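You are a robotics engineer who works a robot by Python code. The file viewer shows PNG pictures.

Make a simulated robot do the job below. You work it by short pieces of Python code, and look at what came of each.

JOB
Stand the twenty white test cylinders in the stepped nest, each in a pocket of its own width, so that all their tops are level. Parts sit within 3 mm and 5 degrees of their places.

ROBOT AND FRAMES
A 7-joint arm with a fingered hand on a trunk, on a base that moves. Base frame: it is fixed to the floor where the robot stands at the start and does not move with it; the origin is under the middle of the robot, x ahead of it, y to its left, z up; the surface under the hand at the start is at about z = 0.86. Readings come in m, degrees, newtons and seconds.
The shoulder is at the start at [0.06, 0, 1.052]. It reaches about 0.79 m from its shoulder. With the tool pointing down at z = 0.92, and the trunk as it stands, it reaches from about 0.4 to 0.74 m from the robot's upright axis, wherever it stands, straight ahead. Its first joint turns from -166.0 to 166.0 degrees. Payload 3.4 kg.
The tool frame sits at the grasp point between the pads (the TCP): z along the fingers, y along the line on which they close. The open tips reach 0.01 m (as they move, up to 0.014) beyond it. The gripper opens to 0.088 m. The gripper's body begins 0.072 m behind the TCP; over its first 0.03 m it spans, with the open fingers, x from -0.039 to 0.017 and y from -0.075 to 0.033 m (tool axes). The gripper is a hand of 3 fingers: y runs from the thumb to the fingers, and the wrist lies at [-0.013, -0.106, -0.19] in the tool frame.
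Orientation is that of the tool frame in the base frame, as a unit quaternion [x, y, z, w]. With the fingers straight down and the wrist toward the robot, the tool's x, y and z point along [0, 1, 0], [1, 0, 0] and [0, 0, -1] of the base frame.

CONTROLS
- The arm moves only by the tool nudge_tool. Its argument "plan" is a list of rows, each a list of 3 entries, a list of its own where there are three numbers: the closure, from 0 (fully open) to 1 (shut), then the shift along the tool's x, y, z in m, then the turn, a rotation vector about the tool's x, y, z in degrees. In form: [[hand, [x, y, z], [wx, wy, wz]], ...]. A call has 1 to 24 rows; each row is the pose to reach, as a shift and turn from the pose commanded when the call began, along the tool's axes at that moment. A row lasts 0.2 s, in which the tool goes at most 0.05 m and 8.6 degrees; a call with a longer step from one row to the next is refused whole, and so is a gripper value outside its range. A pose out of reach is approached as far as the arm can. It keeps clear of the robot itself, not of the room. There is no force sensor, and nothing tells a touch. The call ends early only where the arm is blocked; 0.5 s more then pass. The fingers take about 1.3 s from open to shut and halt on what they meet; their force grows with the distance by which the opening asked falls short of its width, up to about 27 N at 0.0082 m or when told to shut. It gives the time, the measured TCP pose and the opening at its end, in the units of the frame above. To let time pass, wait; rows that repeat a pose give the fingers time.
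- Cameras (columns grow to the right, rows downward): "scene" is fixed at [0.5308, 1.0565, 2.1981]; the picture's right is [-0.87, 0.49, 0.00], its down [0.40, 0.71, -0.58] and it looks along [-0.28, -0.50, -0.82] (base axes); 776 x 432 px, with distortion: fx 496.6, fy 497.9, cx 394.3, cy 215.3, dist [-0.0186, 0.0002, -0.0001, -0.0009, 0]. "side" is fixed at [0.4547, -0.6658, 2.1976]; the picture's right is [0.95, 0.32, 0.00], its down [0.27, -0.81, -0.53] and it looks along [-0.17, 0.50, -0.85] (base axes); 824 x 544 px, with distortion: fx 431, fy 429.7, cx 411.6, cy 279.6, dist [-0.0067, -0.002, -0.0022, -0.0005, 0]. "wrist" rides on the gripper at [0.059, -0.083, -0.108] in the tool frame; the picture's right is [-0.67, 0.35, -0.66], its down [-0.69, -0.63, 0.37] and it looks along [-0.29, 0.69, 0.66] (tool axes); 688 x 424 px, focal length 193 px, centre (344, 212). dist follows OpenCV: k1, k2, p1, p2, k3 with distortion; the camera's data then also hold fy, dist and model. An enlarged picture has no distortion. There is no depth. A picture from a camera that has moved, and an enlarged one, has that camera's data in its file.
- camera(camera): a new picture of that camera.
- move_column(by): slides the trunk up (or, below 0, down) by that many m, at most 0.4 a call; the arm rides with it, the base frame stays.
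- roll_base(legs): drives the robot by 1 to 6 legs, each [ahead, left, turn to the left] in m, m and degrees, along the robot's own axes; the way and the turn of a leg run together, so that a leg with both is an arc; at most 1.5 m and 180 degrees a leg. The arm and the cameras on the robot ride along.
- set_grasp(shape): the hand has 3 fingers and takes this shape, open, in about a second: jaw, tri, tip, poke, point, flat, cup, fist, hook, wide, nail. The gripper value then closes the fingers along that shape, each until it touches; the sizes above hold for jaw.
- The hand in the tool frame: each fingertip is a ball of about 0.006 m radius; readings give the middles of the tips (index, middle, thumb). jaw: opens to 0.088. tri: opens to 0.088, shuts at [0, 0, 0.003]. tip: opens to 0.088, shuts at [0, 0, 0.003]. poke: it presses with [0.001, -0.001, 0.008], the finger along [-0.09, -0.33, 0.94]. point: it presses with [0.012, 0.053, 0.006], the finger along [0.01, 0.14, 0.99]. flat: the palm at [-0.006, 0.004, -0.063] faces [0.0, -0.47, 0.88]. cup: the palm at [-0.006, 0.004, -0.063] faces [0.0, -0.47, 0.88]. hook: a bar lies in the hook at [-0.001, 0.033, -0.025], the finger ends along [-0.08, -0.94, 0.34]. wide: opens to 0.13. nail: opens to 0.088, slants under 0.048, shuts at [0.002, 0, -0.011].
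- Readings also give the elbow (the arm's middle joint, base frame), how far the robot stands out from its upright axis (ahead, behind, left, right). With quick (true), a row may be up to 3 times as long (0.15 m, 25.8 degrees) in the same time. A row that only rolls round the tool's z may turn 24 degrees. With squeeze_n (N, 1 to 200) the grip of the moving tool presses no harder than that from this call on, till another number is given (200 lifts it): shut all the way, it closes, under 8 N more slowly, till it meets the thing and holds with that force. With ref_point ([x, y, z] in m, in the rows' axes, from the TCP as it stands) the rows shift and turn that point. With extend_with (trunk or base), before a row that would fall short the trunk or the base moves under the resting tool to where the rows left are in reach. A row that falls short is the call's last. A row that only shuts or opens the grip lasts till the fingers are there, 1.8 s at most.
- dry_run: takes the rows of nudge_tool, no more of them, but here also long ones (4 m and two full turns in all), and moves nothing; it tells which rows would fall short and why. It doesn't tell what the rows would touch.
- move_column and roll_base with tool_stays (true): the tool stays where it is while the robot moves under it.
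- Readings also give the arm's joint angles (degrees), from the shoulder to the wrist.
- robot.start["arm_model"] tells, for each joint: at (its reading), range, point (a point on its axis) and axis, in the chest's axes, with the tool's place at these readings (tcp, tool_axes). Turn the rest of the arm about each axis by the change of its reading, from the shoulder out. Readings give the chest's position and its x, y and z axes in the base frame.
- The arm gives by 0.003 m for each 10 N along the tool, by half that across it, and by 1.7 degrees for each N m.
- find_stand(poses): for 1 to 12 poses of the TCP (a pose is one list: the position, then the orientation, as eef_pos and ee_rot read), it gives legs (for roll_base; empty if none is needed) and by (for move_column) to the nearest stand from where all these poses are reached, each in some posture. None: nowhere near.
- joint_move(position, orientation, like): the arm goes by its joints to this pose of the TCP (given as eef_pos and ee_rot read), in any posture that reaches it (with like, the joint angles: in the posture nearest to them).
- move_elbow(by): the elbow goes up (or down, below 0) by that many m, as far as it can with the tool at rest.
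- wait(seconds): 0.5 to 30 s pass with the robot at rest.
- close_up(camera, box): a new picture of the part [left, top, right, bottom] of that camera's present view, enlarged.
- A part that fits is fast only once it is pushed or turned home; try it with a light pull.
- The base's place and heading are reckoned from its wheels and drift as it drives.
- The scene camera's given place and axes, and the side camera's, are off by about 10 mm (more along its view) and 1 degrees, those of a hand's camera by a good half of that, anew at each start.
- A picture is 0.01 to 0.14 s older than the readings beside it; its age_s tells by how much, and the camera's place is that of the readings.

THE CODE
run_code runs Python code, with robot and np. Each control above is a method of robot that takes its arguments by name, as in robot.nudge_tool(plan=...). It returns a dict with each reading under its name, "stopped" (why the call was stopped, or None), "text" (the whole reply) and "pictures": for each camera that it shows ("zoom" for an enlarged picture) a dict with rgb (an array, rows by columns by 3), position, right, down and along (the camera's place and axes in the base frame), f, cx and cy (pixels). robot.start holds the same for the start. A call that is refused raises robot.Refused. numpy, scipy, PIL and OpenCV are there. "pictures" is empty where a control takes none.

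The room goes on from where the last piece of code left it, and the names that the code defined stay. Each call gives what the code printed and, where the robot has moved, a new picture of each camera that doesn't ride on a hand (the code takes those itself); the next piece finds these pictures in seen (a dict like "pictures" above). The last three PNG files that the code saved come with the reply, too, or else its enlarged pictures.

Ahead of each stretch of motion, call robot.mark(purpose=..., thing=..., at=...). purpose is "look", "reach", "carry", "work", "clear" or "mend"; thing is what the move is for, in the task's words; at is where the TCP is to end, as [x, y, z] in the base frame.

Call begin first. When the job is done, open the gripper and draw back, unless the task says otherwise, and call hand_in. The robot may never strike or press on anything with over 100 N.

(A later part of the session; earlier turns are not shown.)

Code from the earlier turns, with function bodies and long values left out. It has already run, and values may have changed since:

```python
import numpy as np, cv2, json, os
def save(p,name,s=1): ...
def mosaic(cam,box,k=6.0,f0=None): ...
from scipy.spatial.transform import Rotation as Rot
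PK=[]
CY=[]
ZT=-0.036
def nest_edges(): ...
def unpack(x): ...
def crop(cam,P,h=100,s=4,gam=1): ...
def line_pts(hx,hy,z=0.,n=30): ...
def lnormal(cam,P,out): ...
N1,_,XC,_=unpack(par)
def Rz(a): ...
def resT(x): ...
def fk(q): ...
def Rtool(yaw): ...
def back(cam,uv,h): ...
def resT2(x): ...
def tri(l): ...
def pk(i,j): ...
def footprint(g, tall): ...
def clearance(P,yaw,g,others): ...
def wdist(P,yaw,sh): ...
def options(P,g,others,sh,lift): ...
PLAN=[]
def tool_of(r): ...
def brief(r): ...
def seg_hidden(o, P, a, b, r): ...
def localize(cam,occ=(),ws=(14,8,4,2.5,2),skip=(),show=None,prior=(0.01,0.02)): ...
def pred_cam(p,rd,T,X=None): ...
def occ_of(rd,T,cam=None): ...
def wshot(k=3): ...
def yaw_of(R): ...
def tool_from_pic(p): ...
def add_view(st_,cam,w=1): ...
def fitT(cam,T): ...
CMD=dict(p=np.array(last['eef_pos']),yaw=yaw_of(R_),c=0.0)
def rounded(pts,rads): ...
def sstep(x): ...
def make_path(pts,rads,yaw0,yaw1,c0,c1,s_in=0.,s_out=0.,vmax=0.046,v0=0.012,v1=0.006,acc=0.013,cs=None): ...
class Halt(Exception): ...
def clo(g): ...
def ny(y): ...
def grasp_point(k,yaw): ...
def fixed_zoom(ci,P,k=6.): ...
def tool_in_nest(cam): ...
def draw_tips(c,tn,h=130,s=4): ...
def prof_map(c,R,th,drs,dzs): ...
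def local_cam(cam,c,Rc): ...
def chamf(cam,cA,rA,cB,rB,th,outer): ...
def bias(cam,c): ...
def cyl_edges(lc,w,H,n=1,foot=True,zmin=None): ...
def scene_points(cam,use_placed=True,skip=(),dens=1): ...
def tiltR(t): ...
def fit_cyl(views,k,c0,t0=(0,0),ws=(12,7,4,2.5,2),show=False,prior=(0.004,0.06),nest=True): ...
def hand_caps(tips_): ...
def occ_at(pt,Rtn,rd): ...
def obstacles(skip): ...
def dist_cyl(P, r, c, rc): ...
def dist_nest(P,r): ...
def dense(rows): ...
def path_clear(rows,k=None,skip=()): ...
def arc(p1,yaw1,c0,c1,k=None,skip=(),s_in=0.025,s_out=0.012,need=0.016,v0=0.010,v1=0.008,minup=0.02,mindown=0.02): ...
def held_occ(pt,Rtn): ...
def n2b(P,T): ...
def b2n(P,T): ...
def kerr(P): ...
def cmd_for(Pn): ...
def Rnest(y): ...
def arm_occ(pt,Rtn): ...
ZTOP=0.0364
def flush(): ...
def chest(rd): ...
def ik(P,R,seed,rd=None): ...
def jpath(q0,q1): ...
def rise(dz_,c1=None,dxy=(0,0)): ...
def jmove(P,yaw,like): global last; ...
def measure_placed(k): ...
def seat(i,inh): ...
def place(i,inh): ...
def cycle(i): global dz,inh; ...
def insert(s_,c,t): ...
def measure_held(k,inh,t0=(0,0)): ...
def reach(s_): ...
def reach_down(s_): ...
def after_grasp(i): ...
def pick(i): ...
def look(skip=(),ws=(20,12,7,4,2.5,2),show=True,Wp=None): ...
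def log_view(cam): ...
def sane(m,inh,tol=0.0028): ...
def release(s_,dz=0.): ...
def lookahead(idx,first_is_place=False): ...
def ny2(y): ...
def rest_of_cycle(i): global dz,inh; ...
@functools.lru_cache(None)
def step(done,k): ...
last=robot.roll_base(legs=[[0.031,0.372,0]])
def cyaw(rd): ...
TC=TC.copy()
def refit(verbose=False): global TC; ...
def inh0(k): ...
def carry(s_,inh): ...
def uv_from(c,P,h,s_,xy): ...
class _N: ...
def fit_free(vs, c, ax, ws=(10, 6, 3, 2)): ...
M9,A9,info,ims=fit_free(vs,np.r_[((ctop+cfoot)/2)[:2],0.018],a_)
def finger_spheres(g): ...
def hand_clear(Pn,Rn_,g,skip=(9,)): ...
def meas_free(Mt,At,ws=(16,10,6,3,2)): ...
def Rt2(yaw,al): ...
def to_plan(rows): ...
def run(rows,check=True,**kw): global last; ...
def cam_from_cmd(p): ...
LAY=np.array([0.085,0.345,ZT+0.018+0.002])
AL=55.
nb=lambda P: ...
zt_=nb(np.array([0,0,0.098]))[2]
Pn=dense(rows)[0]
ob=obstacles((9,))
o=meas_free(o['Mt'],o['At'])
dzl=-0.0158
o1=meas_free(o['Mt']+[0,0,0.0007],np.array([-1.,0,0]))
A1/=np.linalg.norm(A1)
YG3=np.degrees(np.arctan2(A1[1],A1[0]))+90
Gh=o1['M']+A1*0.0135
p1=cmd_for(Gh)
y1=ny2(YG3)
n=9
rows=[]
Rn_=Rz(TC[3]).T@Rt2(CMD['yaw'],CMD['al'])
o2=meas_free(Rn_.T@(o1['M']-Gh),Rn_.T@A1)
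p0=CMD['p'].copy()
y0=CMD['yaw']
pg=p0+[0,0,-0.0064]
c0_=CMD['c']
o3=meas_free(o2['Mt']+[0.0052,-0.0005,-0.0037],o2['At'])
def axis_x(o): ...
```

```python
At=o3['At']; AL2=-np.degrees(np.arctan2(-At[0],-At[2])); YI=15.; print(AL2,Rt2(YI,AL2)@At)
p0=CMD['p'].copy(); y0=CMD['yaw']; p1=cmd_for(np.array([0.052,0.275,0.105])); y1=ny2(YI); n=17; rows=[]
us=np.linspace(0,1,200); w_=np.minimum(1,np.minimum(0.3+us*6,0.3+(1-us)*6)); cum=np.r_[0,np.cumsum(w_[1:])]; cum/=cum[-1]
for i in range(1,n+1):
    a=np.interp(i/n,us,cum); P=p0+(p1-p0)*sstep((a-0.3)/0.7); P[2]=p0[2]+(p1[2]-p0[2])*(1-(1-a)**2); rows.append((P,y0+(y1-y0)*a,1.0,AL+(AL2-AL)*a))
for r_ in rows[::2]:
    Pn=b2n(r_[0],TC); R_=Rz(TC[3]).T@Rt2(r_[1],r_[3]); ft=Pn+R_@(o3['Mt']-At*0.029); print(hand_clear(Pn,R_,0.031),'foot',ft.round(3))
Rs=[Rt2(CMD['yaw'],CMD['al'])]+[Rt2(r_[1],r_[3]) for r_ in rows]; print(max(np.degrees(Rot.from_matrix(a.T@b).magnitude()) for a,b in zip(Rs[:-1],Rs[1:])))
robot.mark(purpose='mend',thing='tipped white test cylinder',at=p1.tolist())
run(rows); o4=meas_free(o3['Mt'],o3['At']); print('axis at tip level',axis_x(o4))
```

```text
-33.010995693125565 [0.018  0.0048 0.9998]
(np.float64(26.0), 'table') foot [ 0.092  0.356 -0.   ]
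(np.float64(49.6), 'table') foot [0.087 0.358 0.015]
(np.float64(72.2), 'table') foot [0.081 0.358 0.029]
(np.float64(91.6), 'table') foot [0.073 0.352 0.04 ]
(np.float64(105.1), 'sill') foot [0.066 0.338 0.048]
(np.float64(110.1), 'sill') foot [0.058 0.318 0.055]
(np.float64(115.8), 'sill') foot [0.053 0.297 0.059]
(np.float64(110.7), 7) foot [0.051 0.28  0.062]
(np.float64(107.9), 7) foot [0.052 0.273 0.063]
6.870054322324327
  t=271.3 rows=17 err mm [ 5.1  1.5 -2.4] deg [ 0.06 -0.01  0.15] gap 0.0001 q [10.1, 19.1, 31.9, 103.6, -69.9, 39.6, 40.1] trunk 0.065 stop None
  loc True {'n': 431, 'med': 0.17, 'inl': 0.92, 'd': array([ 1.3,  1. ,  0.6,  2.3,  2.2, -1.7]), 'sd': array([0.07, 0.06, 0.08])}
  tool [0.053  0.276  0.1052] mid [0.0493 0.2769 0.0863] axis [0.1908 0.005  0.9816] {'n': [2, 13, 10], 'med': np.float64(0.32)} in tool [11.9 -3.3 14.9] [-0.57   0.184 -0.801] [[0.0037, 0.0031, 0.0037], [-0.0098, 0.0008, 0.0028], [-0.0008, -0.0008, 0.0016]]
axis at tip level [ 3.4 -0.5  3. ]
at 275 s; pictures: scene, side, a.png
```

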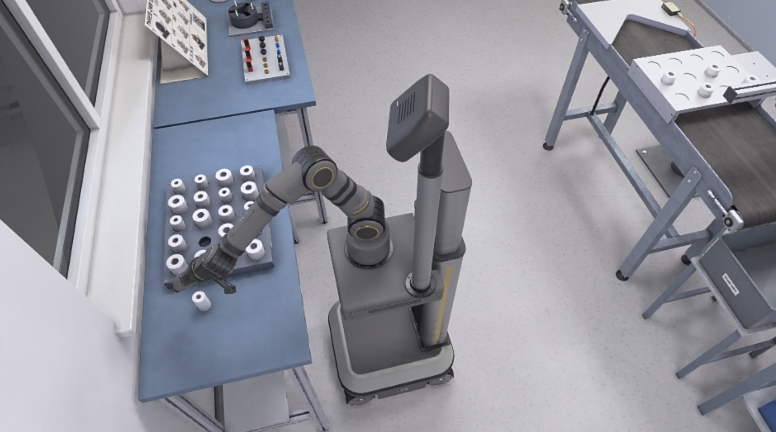

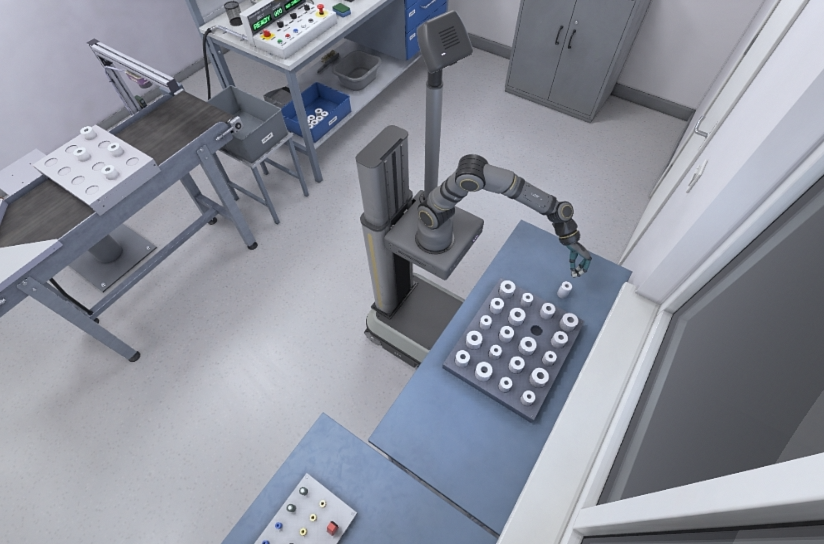

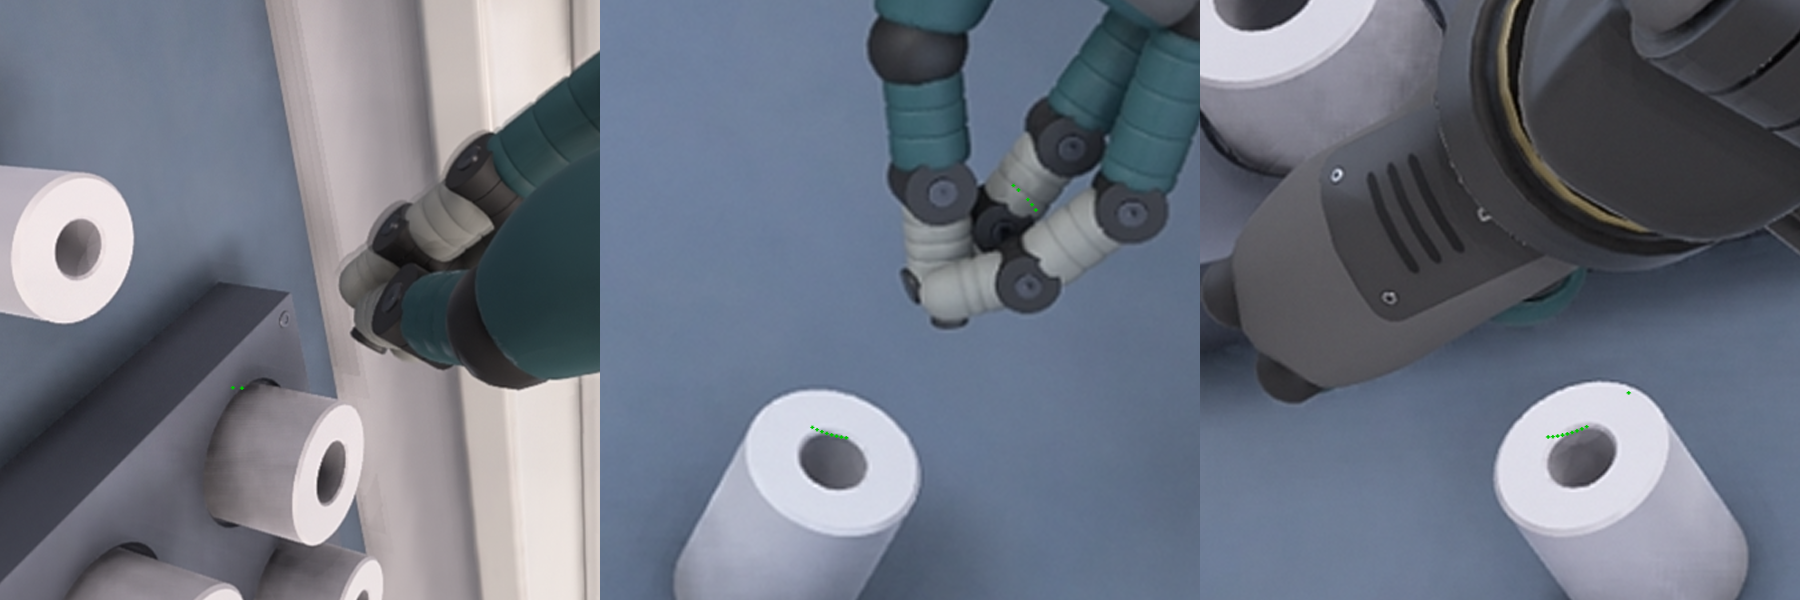

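```python
sd=seen['side']; g0=N1[0].on(dict(f=sd['f'],cx=sd['cx'],cy=sd['cy'])).onz((567,286),0.022); print(g0)
zs=[fixed_zoom(0,g0),fixed_zoom(1,g0)]
Mq=o4['M']
def from_ims(cm,xy):
    h=int(0.062*cm.f/((Mq-cm.c)@cm.R[:,2])); return cm.proj(Mq)+(np.array(xy)-300)*(2*h/600)
c0=tri([(o4['vs'][0][0],from_ims(o4['vs'][0][0],(78,248))),(o4['vs'][1][0],from_ims(o4['vs'][1][0],(232,462))),(o4['vs'][2][0],from_ims(o4['vs'][2][0],(382,456)))]); print(c0)
for rep in range(2):
    zs=[fixed_zoom(0,c0),fixed_zoom(1,c0)]; c,t,info,ims=fit_cyl([(z,[]) for z in zs],9,c0,show=True); print(c,np.degrees(t),info)
save(np.hstack(ims),'a.png')
assert np.degrees(np.linalg.norm(t))<1 and abs(c[2]-0.022)<0.001 and info['inl']>0.85
CY[9].update(state='table',n=np.r_[c[:2],0.0222]); YA=0.; PLAN[19]['ya']=YA
IN9=np.array([-0.0001,-0.0008,-0.0165])
pg=cmd_for(CY[9]['n']-Rtool(YA)@IN9); ph=pg+[0,0,0.036]; p0=CMD['p'].copy(); y0=CMD['yaw']; a0=CMD['al']; n=7; rows=[]
for i in range(1,n+1):
    u=i/n; a=0.6*u+0.4*sstep(u); P=p0+(ph-p0)*sstep(u*1.2); P[2]=p0[2]+(ph[2]-p0[2])*sstep(u); rows.append((P,y0+(ny2(YA)-y0)*a,1+(clo(0.053)-1)*min(1,u*1.6),a0*(1-a)))
print([hand_clear(b2n(r_[0],TC),Rz(TC[3]).T@Rt2(r_[1],r_[3]),0.088*(1-r_[2]),skip=()) for r_ in rows])
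robot.mark(purpose='mend',thing='dropped white test cylinder',at=pg.tolist())
run(rows)
cam,pt,Rtn,occ,im=look(); print('cyl in tool',(Rtn.T@(CY[9]['n']-pt)*1000).round(1),last['fingertips']); save(im,'b.png',0.6)
```

```text
[0.0554 0.2785 0.022 ]
[0.0533 0.2795 0.0216]
[0.0535 0.2797 0.0223] [ 0.0487 -0.0037] {'n': [219, 219], 'med': 0.14, 'inl': 0.98}
[0.0535 0.2797 0.0223] [ 0.0438 -0.0041] {'n': [219, 219], 'med': 0.14, 'inl': 0.98}
[(np.float64(68.5), 9), (np.float64(59.8), 9), (np.float64(48.2), 9), (np.float64(37.0), 9), (np.float64(26.7), 9), (np.float64(18.8), 9), (np.float64(16.0), 9)]
  t=280.3 rows=7 err mm [3.7 1.6 0.1] deg [-0.09 -0.07  0.28] gap 0.0532 q [22.2, 25.1, 34.3, 104.4, -47.0, 23.2, 43.8] trunk 0.065 stop None
  loc True {'n': 194, 'med': 0.16, 'inl': 0.96, 'd': array([ 0.7,  0.7,  1.7, -0.4,  6.8,  0.7]), 'sd': array([0.14, 0.05, 0.11])}
cyl in tool [-0.8 -0.6 21.2] [[0.0048, 0.0328, 0.004], [-0.0103, 0.0329, 0.0031], [0.0007, -0.0334, 0.0027]]
at 280 s; pictures: scene, side, a.png, b.png
```

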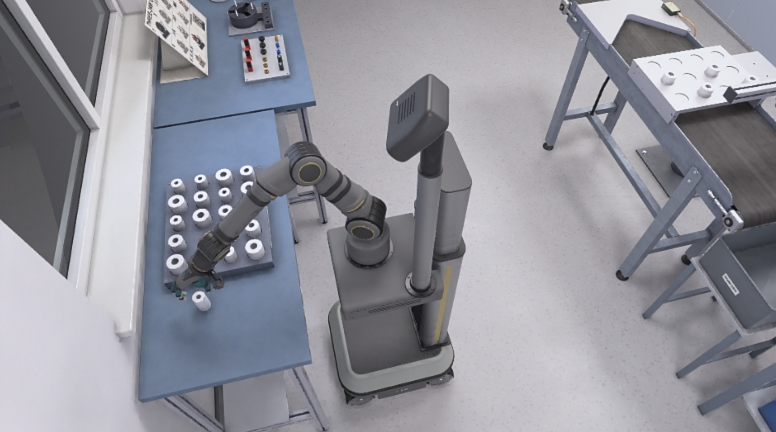

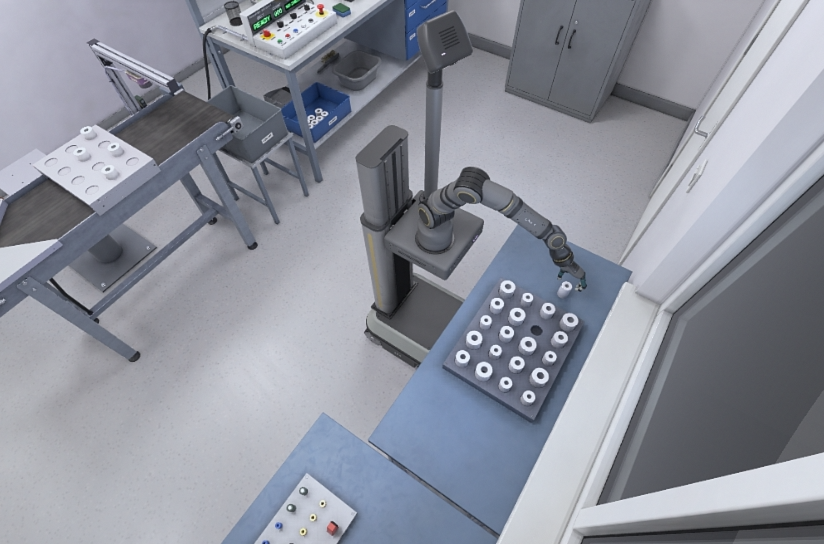

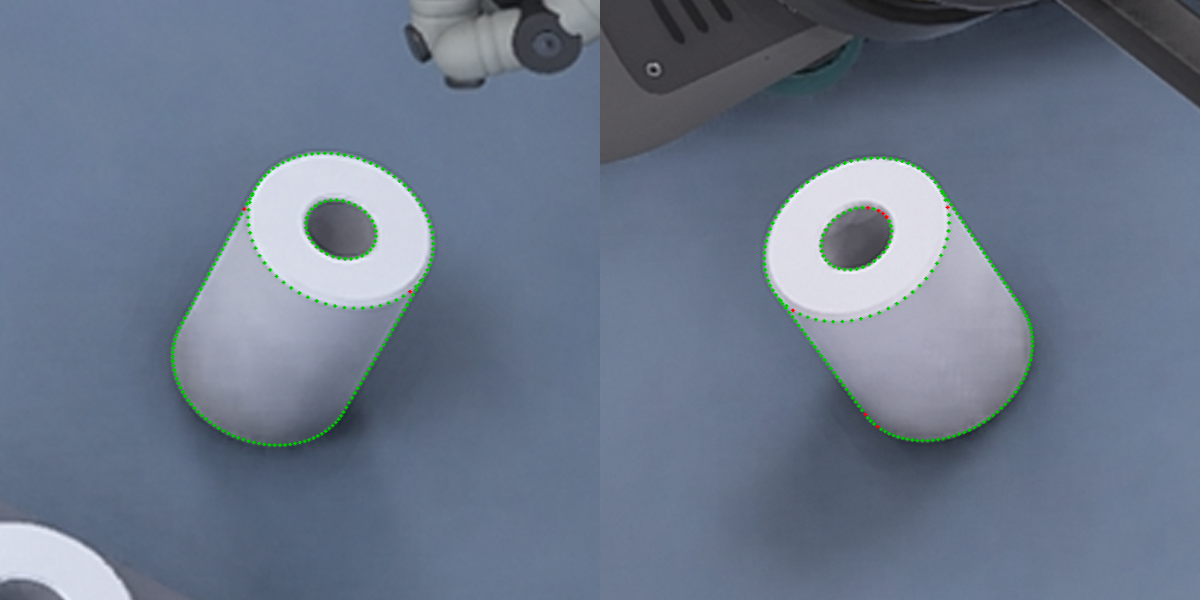

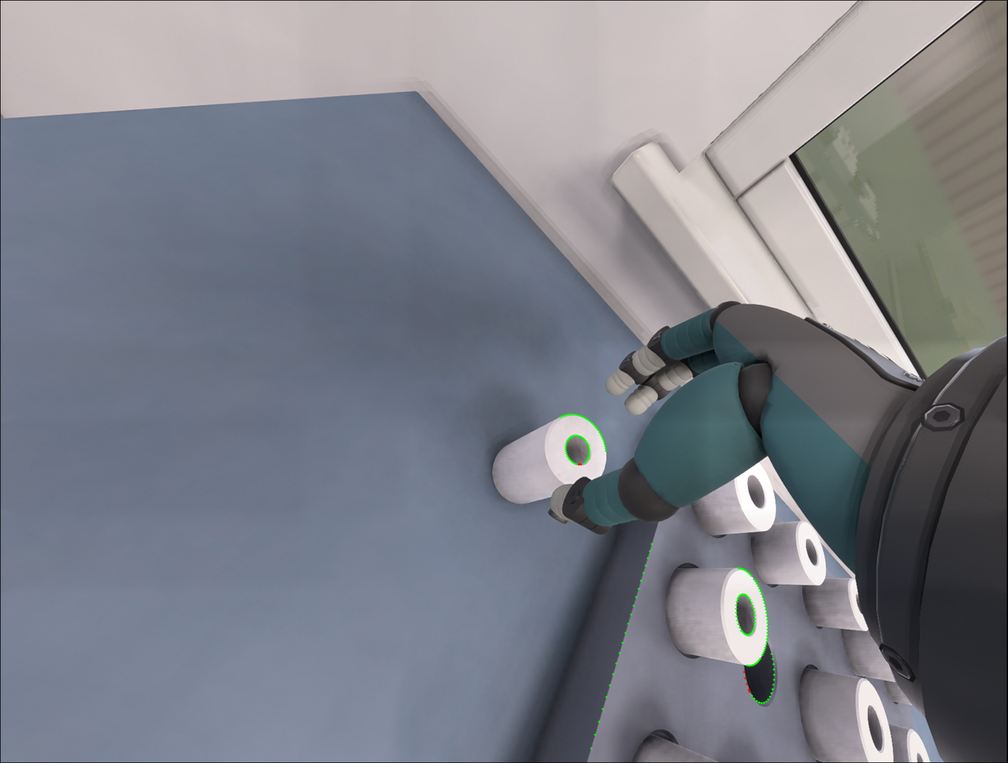

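```python
want=CY[9]['n']-Rtn@IN9; dv=TC[4]*Rz(TC[3])@(want-pt); dv[:2]*=0.8; dv[2]+=0.0006; print(dv)
p0=CMD['p'].copy(); rows=[(p0+[dv[0]*a,dv[1]*a,dv[2]*b],CMD['yaw'],CMD['c']) for a,b in ((0.7,0.28),(1,0.66),(1,0.92),(1,1))]
robot.mark(purpose='mend',thing='dropped white test cylinder',at=rows[-1][0].tolist())
run(rows+[(rows[-1][0],CMD['yaw'],1.0)],squeeze_n=15)
m=measure_held(9,IN9); save(np.hstack(m['ims']),'a.png'); inh=m['inh']
```

```text
[-0.0002 -0.0006 -0.0366]
  t=283.0 rows=5 err mm [ 2.8  3.  -1.2] deg [0.   0.   0.28] gap 0.0289 q [15.5, 28.2, 26.3, 105.9, -54.6, 17.8, 52.3] trunk 0.065 stop None
  loc False {'n': 48, 'med': 0.12, 'inl': 0.98, 'd': array([-0.1, -0.2, -0.3, -0.8,  5. ,  1.5]), 'sd': array([0.29, 0.27, 0.55])}
  cyl 9 [0.052  0.2789 0.0228] tilt [-0.02 -0.48] {'n': [139, 154, 155], 'med': 0.39, 'inl': 0.76} in tool [ -0.3  -2.2 -17.7] tips [[4.4, 19.5, 3.5], [-9.5, 19.0, 2.4], [-0.5, -22.5, 3.1]]
at 283 s; pictures: scene, side, a.png
```

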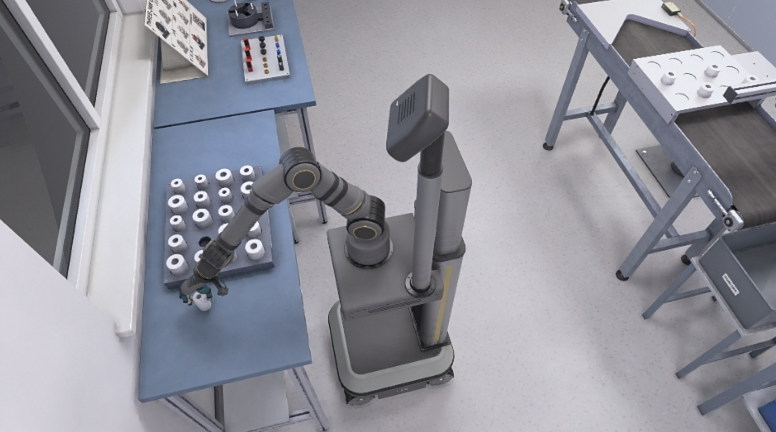

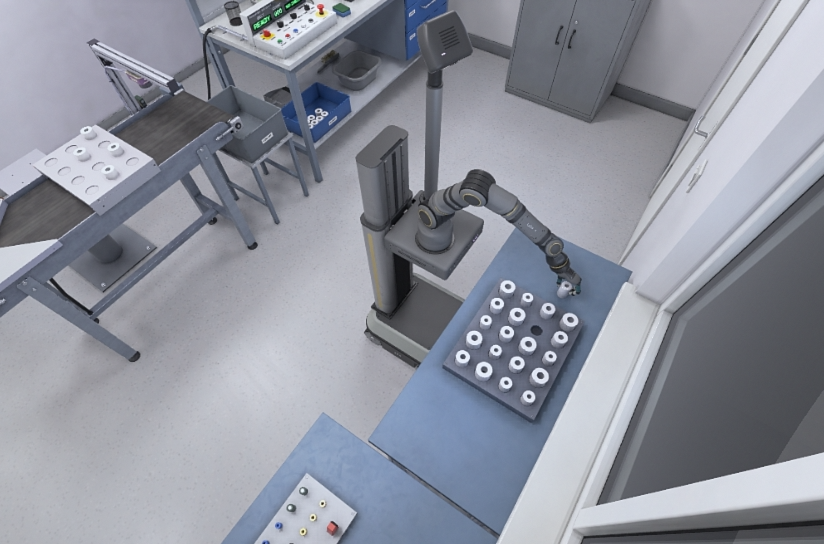

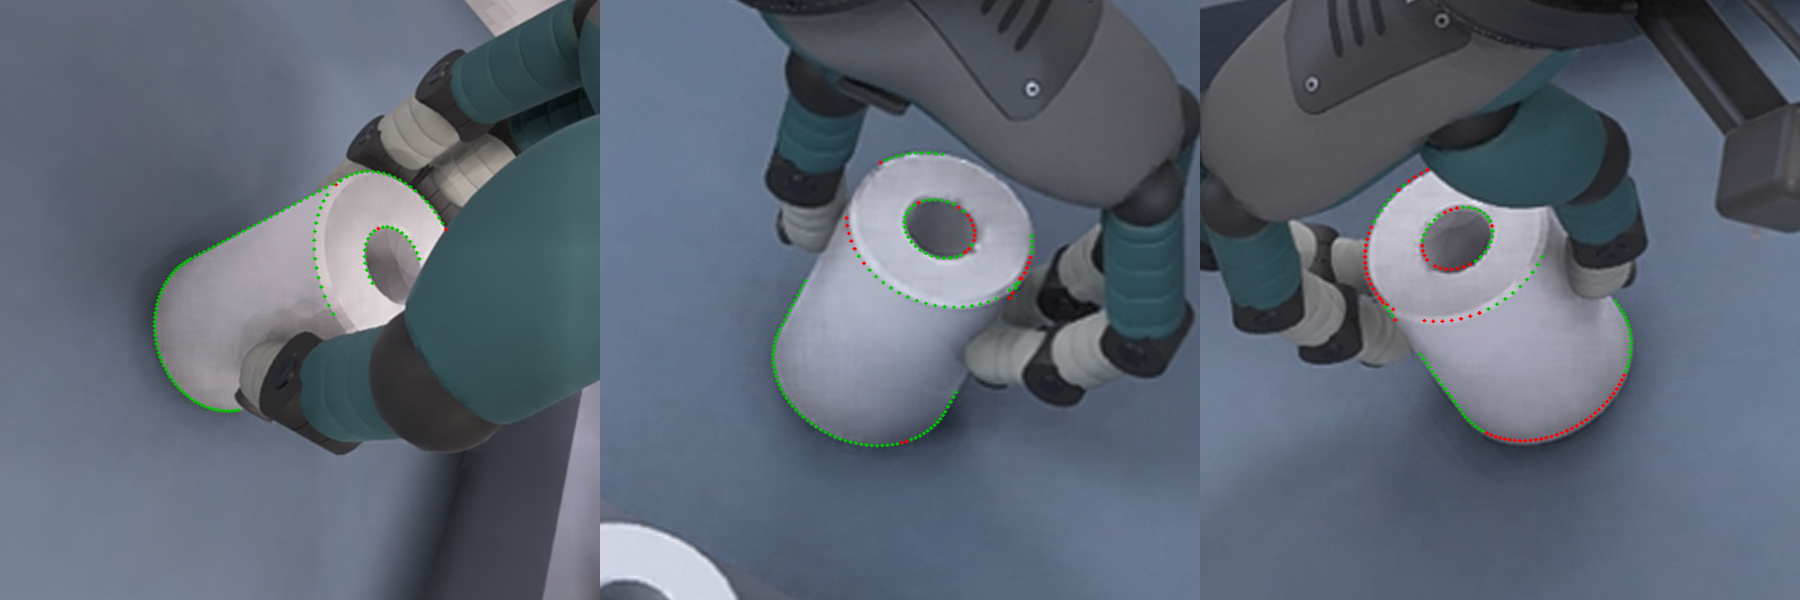

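```python
GD=0.017; HOV=0.007
inh=np.array([-0.0004,-0.0016,-0.017]); s_=PLAN[19]; p=PK[s_['p']]; k=9; H=0.058; CY[9]['state']='hand'
p1=cmd_for(p['n']+[0.0005,0.0005,HOV+H+0.0008]-Rtool(s_['yb'])@inh)
robot.mark(purpose='carry',thing='white test cylinder',at=cmd_for(p['n']+[0,0,ZTOP]-Rtool(s_['yb'])@inh).tolist())
rows,d=arc(p1,ny2(s_['yb']),1,1,k=9,v0=0.001,v1=0.001,need=0.016); print(d.min(),len(rows),max(r_[0][2] for r_ in rows))
run(rows)
m=measure_held(9,inh); save(np.hstack(m['ims']),'a.png'); b=m['c']-tiltR(m['t'])[:,2]*H; print('foot-pocket',((b-p['n'])*1000).round(2),'arm err',((m['pt']-b2n(CMD['p'],TC)-kerr(m['pt']))*1000).round(1))
```

```text
0.006925372707443561 11 0.9954918238143018
  t=285.8 rows=11 err mm [2.4 1.3 0.5] deg [0.25 0.03 0.14] gap 0.0287 q [55.4, 28.4, 43.0, 102.0, -28.0, 21.8, 8.2] trunk 0.065 stop None
  loc True {'n': 823, 'med': 0.32, 'inl': 0.78, 'd': array([-0.3, -1. ,  0.2,  4.2,  3.4,  0.9]), 'sd': array([0.03, 0.02, 0.02])}
  cyl 9 [0.0391 0.0761 0.0654] tilt [1.02 0.38] {'n': [128, 128, 150], 'med': 0.27, 'inl': 0.92} in tool [ -1.2  -0.8 -17. ] tips [[5.6, 18.8, 3.0], [-9.5, 19.0, 2.4], [0.2, -23.4, 2.1]]
foot-pocket [0.24 0.13 7.39] arm err [-0.6 -0.4 -0.4]
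at 286 s; pictures: scene, side, a.png
```

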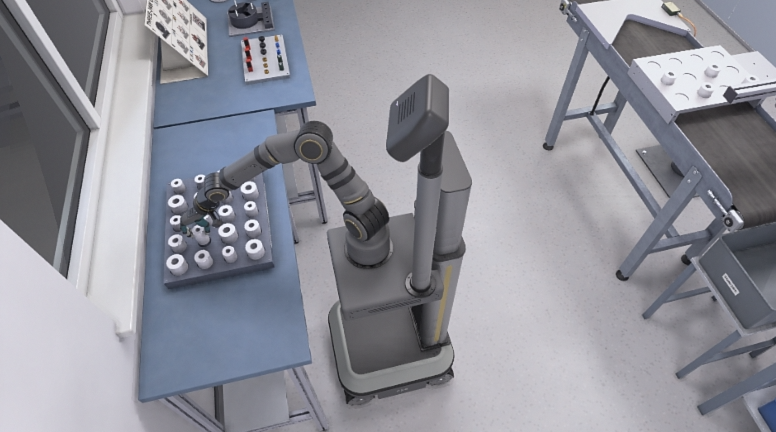

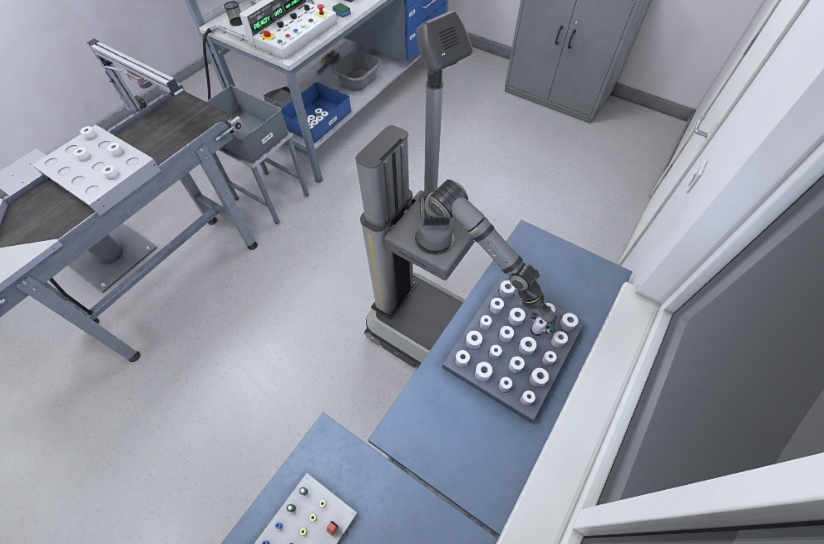

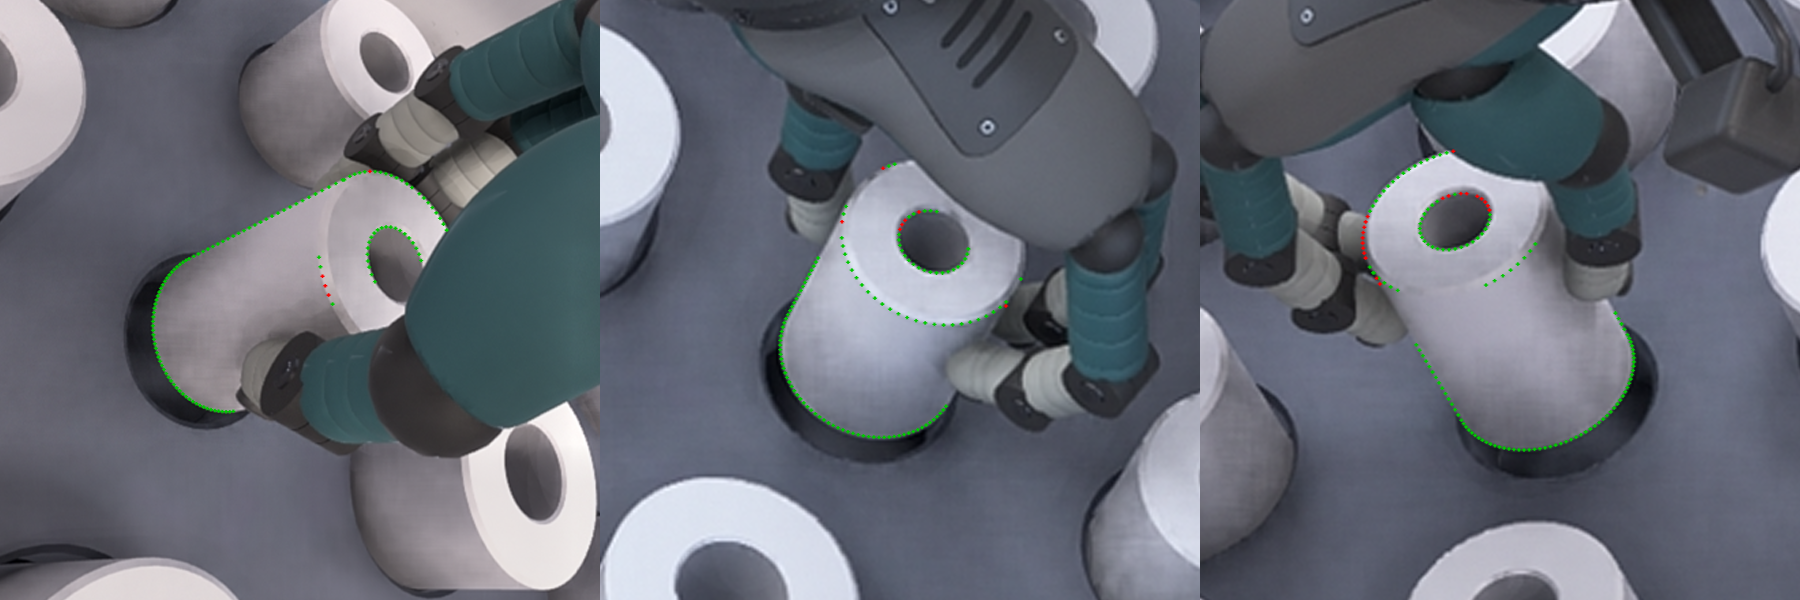

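```python
p0=CMD['p'].copy(); lat=TC[4]*Rz(TC[3])@np.array([-0.0005,-0.0003,0])
robot.mark(purpose='carry',thing='white test cylinder',at=(p0+lat-[0,0,0.0285]).tolist())
run([(p0+lat-[0,0,z],CMD['yaw'],1.0) for z in (0.004,0.008,0.0122)])
m2=measure_held(9,m['inh'],m['t']); save(np.hstack(m2['ims']),'a.png'); b=m2['c']-tiltR(m2['t'])[:,2]*H; print('foot-pocket',((b-p['n'])*1000).round(2))
```

```text
t=286.9 rows=3 err mm [ 3.3 -0.2 -0.7] deg [ 0.16 -0.03  0.14] gap 0.0287 q [54.1, 29.3, 41.1, 102.8, -29.1, 19.8, 9.2] trunk 0.065 stop None
  loc True {'n': 737, 'med': 0.33, 'inl': 0.73, 'd': array([-0.3, -1.2,  0.6,  3.8,  2.7,  0.1]), 'sd': array([0.02, 0.01, 0.02])}
  cyl 9 [0.0385 0.0754 0.0536] tilt [0.97 0.09] {'n': [74, 77, 91], 'med': 0.23, 'inl': 0.85} in tool [ -1.2  -0.9 -17.1] tips [[5.6, 18.8, 3.0], [-9.5, 19.0, 2.4], [0.2, -23.4, 2.1]]
foot-pocket [-0.09 -0.59 -4.35]
at 287 s; pictures: scene, side, a.png
```

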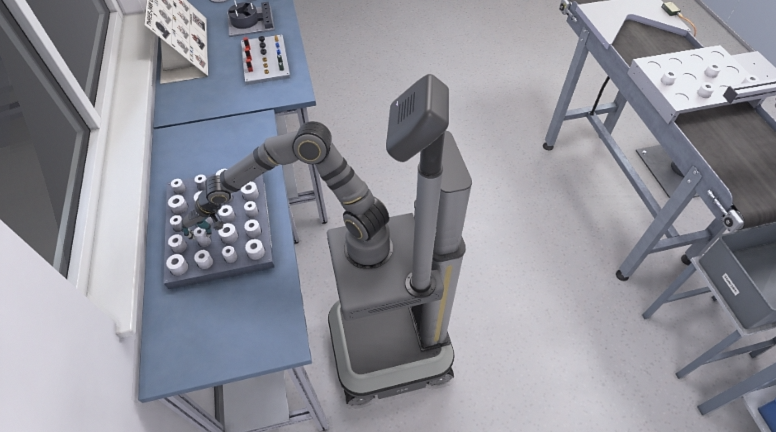

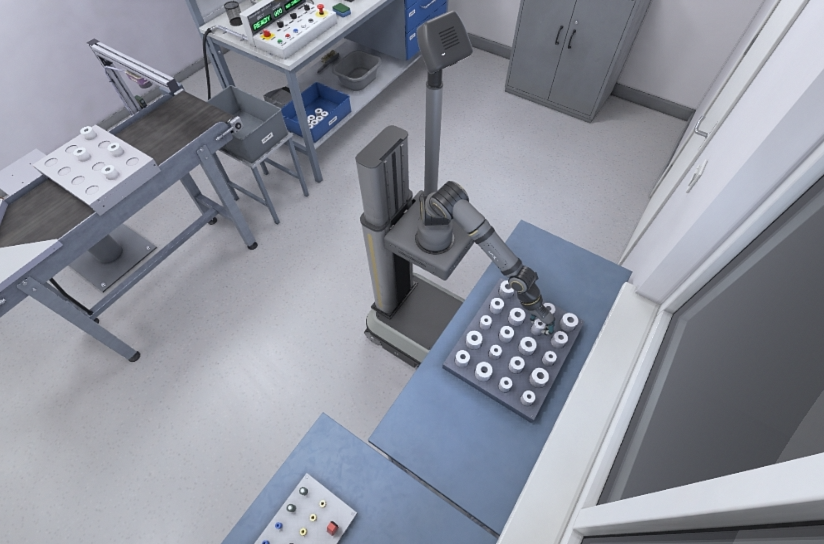

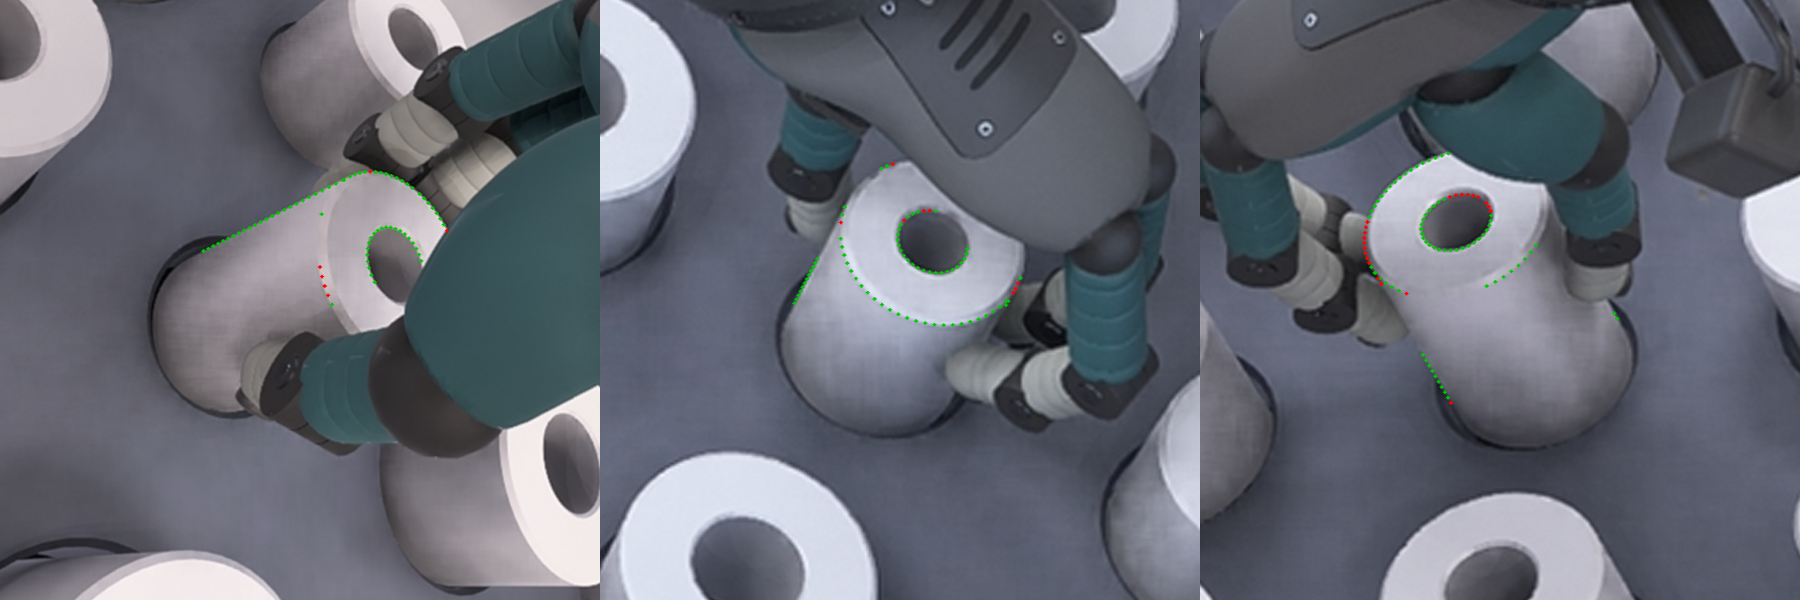

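```python
p0=CMD['p'].copy(); lat=TC[4]*Rz(TC[3])@np.array([0,0.0006,0]); d_=TC[4]*(m2['c'][2]-0.0366)
robot.mark(purpose='carry',thing='white test cylinder',at=(p0+lat-[0,0,d_]).tolist())
run([(p0+lat-[0,0,d_*a],CMD['yaw'],1.0) for a in (0.4,0.8,1.0)])
m3=measure_held(9,m2['inh'],m2['t']); off=m3['c']-p['n']-[0,0,0.0365]; print('seated off',(off*1000).round(1)); save(np.hstack(m3['ims']),'a.png')
assert np.abs(off).max()<0.002 and m3['info']['inl']>0.6
release(PLAN[19],0)
p0=CMD['p'].copy(); p1=cmd_for(np.array([-0.12,0.26,0.2]))
robot.mark(purpose='clear',thing='white test cylinder',at=p1.tolist())
rows=make_path([p0,p0+[0,0,0.11],p1],[(0.06,0.09)],CMD['yaw'],ny2(5),CMD['c'],0.0,s_in=0.05,v0=0.008,v1=0.008); print(path_clear(rows).min())
run(rows)
```

```text
t=288.0 rows=3 err mm [3.5 0.9 0.7] deg [0.25 0.03 0.14] gap 0.029 q [51.5, 30.6, 38.1, 103.4, -30.8, 17.3, 10.9] trunk 0.065 stop None
  loc True {'n': 694, 'med': 0.35, 'inl': 0.71, 'd': array([ 0. , -0.7,  0.5,  4. ,  3.6,  0.6]), 'sd': array([0.02, 0.01, 0.02])}
  cyl 9 [0.0385 0.0769 0.0365] tilt [ 0.04 -0.23] {'n': [74, 64, 93], 'med': 0.3, 'inl': 0.87} in tool [ -1.   -1.3 -17.2] tips [[3.4, 19.5, 2.9], [-9.5, 19.0, 2.4], [1.2, -22.4, 1.3]]
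seated off [-0.  -0.1  0. ]
  t=289.4 rows=1 err mm [3.4 1.1 0.4] deg [0.25 0.03 0.14] gap 0.0473 q [51.4, 30.5, 38.0, 103.5, -30.8, 17.2, 10.9] trunk 0.065 stop None
0.004068790140175613
  t=293.3 rows=10 err mm [ 2.8  3.2 -1.8] deg [ 0.25  0.06 -0.06] gap 0.0851 q [33.3, -31.2, 27.2, 126.1, 27.2, 47.5, -22.1] trunk 0.065 stop None
at 293 s; pictures: scene, side, a.png
```

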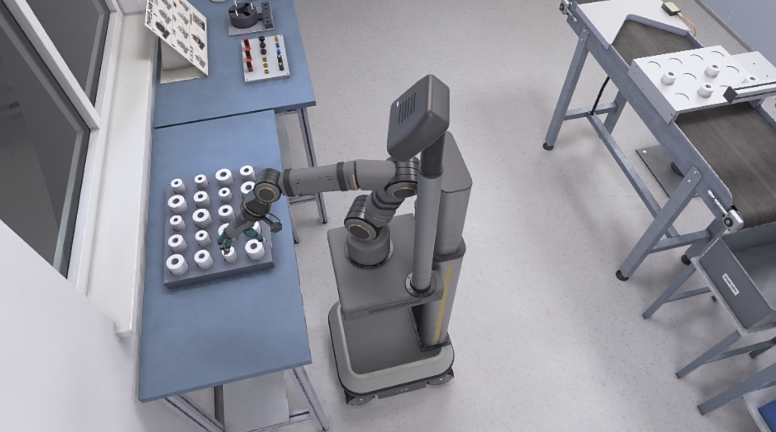

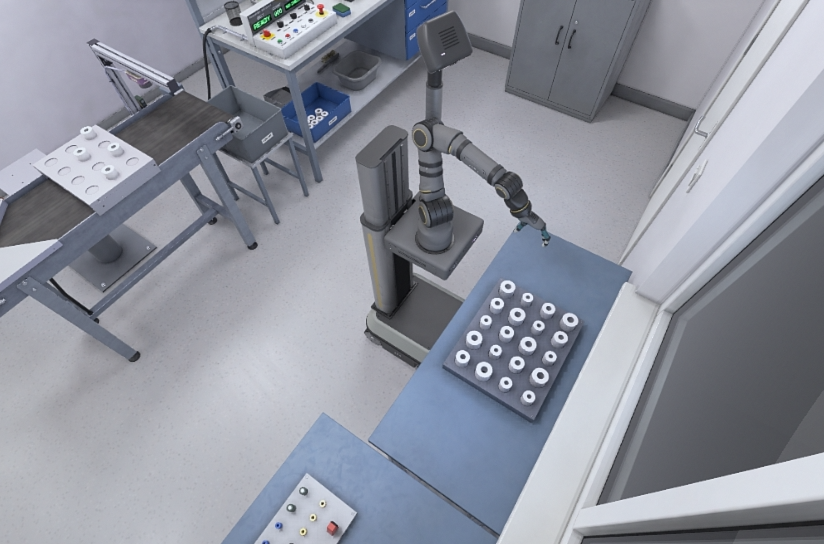

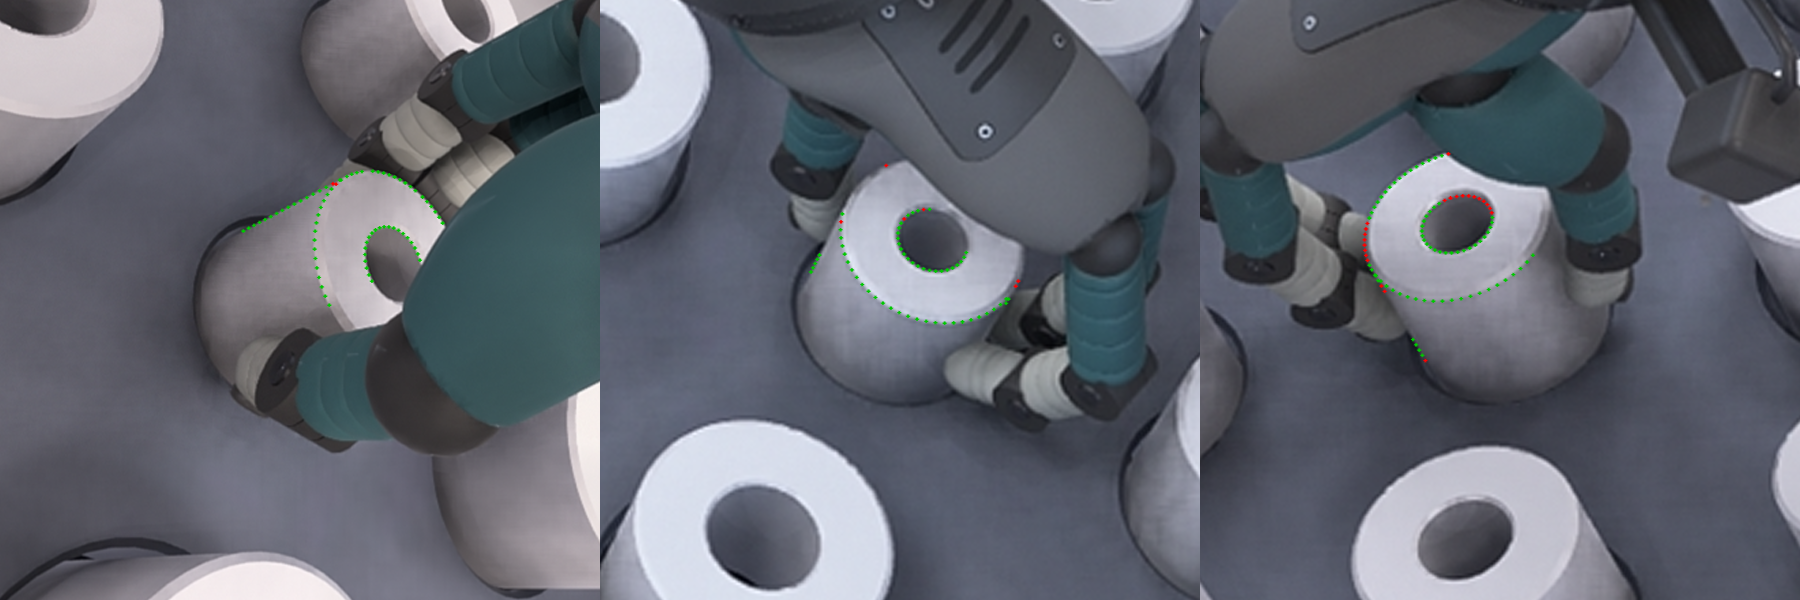

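```python
Fs=mosaic('side',[440,265,600,425]); Fc=mosaic('scene',[150,155,285,295])
cam,pt,Rtn,occ,im=look(Wp=mosaic('wrist',[150,100,600,424],k=4))
occA=occ+arm_occ(pt,Rtn); vs=[(N1[0].on(Fs),occA),(N1[1].on(Fc),occA),(cam,occ)]; out=[]
for p in PK:
    k=p['full']; P=p['n']+[0,0,0.0365]; c,t,info,_=fit_cyl(vs,k,P,ws=(9,5,3,2),prior=(0.002,0.02))
    out.append(np.r_[(c-P)*1000,np.degrees(np.linalg.norm(t))]); print((p['i'],p['j']),'cyl',k,'width ok',CY[k]['w']==p['w'],'off',out[-1][:3].round(1),'lean',out[-1][3].round(1),info)
out=np.array(out); print('max side',np.hypot(out[:,0],out[:,1]).max().round(2),'top range',out[:,2].min().round(2),out[:,2].max().round(2),'max lean',out[:,3].max().round(2))
save(Fs,'a.png'); save(im,'b.png',0.7)
ds=[]
for nm in ('scene','side'):
    a=cv2.GaussianBlur(robot.start['pictures'][nm]['rgb'],(5,5),0).astype(int); b=cv2.GaussianBlur(seen[nm]['rgb'],(5,5),0).astype(int)
    ds.append(cv2.resize((np.abs(a-b).max(2)*4).clip(0,255).astype(np.uint8),(800,480)))
save(np.hstack(ds),'c.png')
```

```text
loc True {'n': 727, 'med': 0.13, 'inl': 0.97, 'd': array([-0.9,  0.4, -0.3,  4.1,  4.3, -2.6]), 'sd': array([0.07, 0.04, 0.08])}
(0, 0) cyl 8 width ok True off [ 0.1 -0.3  0.1] lean 0.2 {'n': [149, 150, 20], 'med': 0.14, 'inl': 0.97}
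(0, 1) cyl 16 width ok True off [-0.3  0.7  0.1] lean 0.1 {'n': [151, 149, 0], 'med': 0.1, 'inl': 0.97}
(0, 2) cyl 10 width ok True off [-0.1 -0.8  0.1] lean 0.2 {'n': [158, 158, 0], 'med': 0.16, 'inl': 0.96}
(0, 3) cyl 12 width ok True off [-0.1  0.   0. ] lean 0.2 {'n': [139, 139, 96], 'med': 0.16, 'inl': 0.99}
(0, 4) cyl 3 width ok True off [-0.3 -0.7 -0. ] lean 0.2 {'n': [144, 144, 19], 'med': 0.13, 'inl': 0.96}
(1, 0) cyl 7 width ok True off [-0.4 -0.6  0.1] lean 0.1 {'n': [141, 140, 39], 'med': 0.11, 'inl': 0.98}
(1, 1) cyl 9 width ok True off [-0.4  0.2  0.1] lean 0.1 {'n': [143, 144, 0], 'med': 0.17, 'inl': 0.97}
(1, 2) cyl 5 width ok True off [ 0.  -0.9  0.1] lean 0.2 {'n': [157, 157, 95], 'med': 0.13, 'inl': 0.99}
(1, 3) cyl 6 width ok True off [-0.4 -0.8 -0. ] lean 0.2 {'n': [144, 142, 139], 'med': 0.15, 'inl': 0.98}
(1, 4) cyl 0 width ok True off [-0.1 -0.7 -0.1] lean 0.2 {'n': [150, 147, 146], 'med': 0.14, 'inl': 0.98}
(2, 0) cyl 4 width ok True off [-0.7  0.1  0.1] lean 0.1 {'n': [149, 86, 9], 'med': 0.14, 'inl': 0.97}
(2, 1) cyl 2 width ok True off [-0.2 -1.1  0. ] lean 0.2 {'n': [139, 31, 83], 'med': 0.13, 'inl': 0.98}
(2, 2) cyl 17 width ok True off [ 0.4 -0.8  0. ] lean 0.2 {'n': [151, 145, 141], 'med': 0.13, 'inl': 0.98}
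(2, 3) cyl 18 width ok True off [ 0.4 -0.1 -0. ] lean 0.2 {'n': [158, 157, 153], 'med': 0.15, 'inl': 0.97}
(2, 4) cyl 14 width ok True off [ 0.7 -0.7 -0. ] lean 0.3 {'n': [157, 156, 151], 'med': 0.13, 'inl': 0.96}
(3, 0) cyl 11 width ok True off [0.1 1.  0.1] lean 0.1 {'n': [143, 120, 68], 'med': 0.12, 'inl': 0.99}
(3, 1) cyl 1 width ok True off [ 0.8 -0.7  0. ] lean 0.2 {'n': [158, 15, 158], 'med': 0.1, 'inl': 0.98}
(3, 2) cyl 13 width ok True off [ 0.1 -0.9 -0. ] lean 0.2 {'n': [139, 0, 137], 'med': 0.12, 'inl': 0.97}
(3, 3) cyl 19 width ok True off [-0.8 -0.5 -0. ] lean 0.3 {'n': [149, 51, 150], 'med': 0.12, 'inl': 0.98}
(3, 4) cyl 15 width ok True off [ 0.8 -0.6 -0. ] lean 0.2 {'n': [145, 124, 81], 'med': 0.11, 'inl': 0.98}
max side 1.14 top range -0.06 0.11 max lean 0.29
at 293 s; pictures: a.png, b.png, c.png
```

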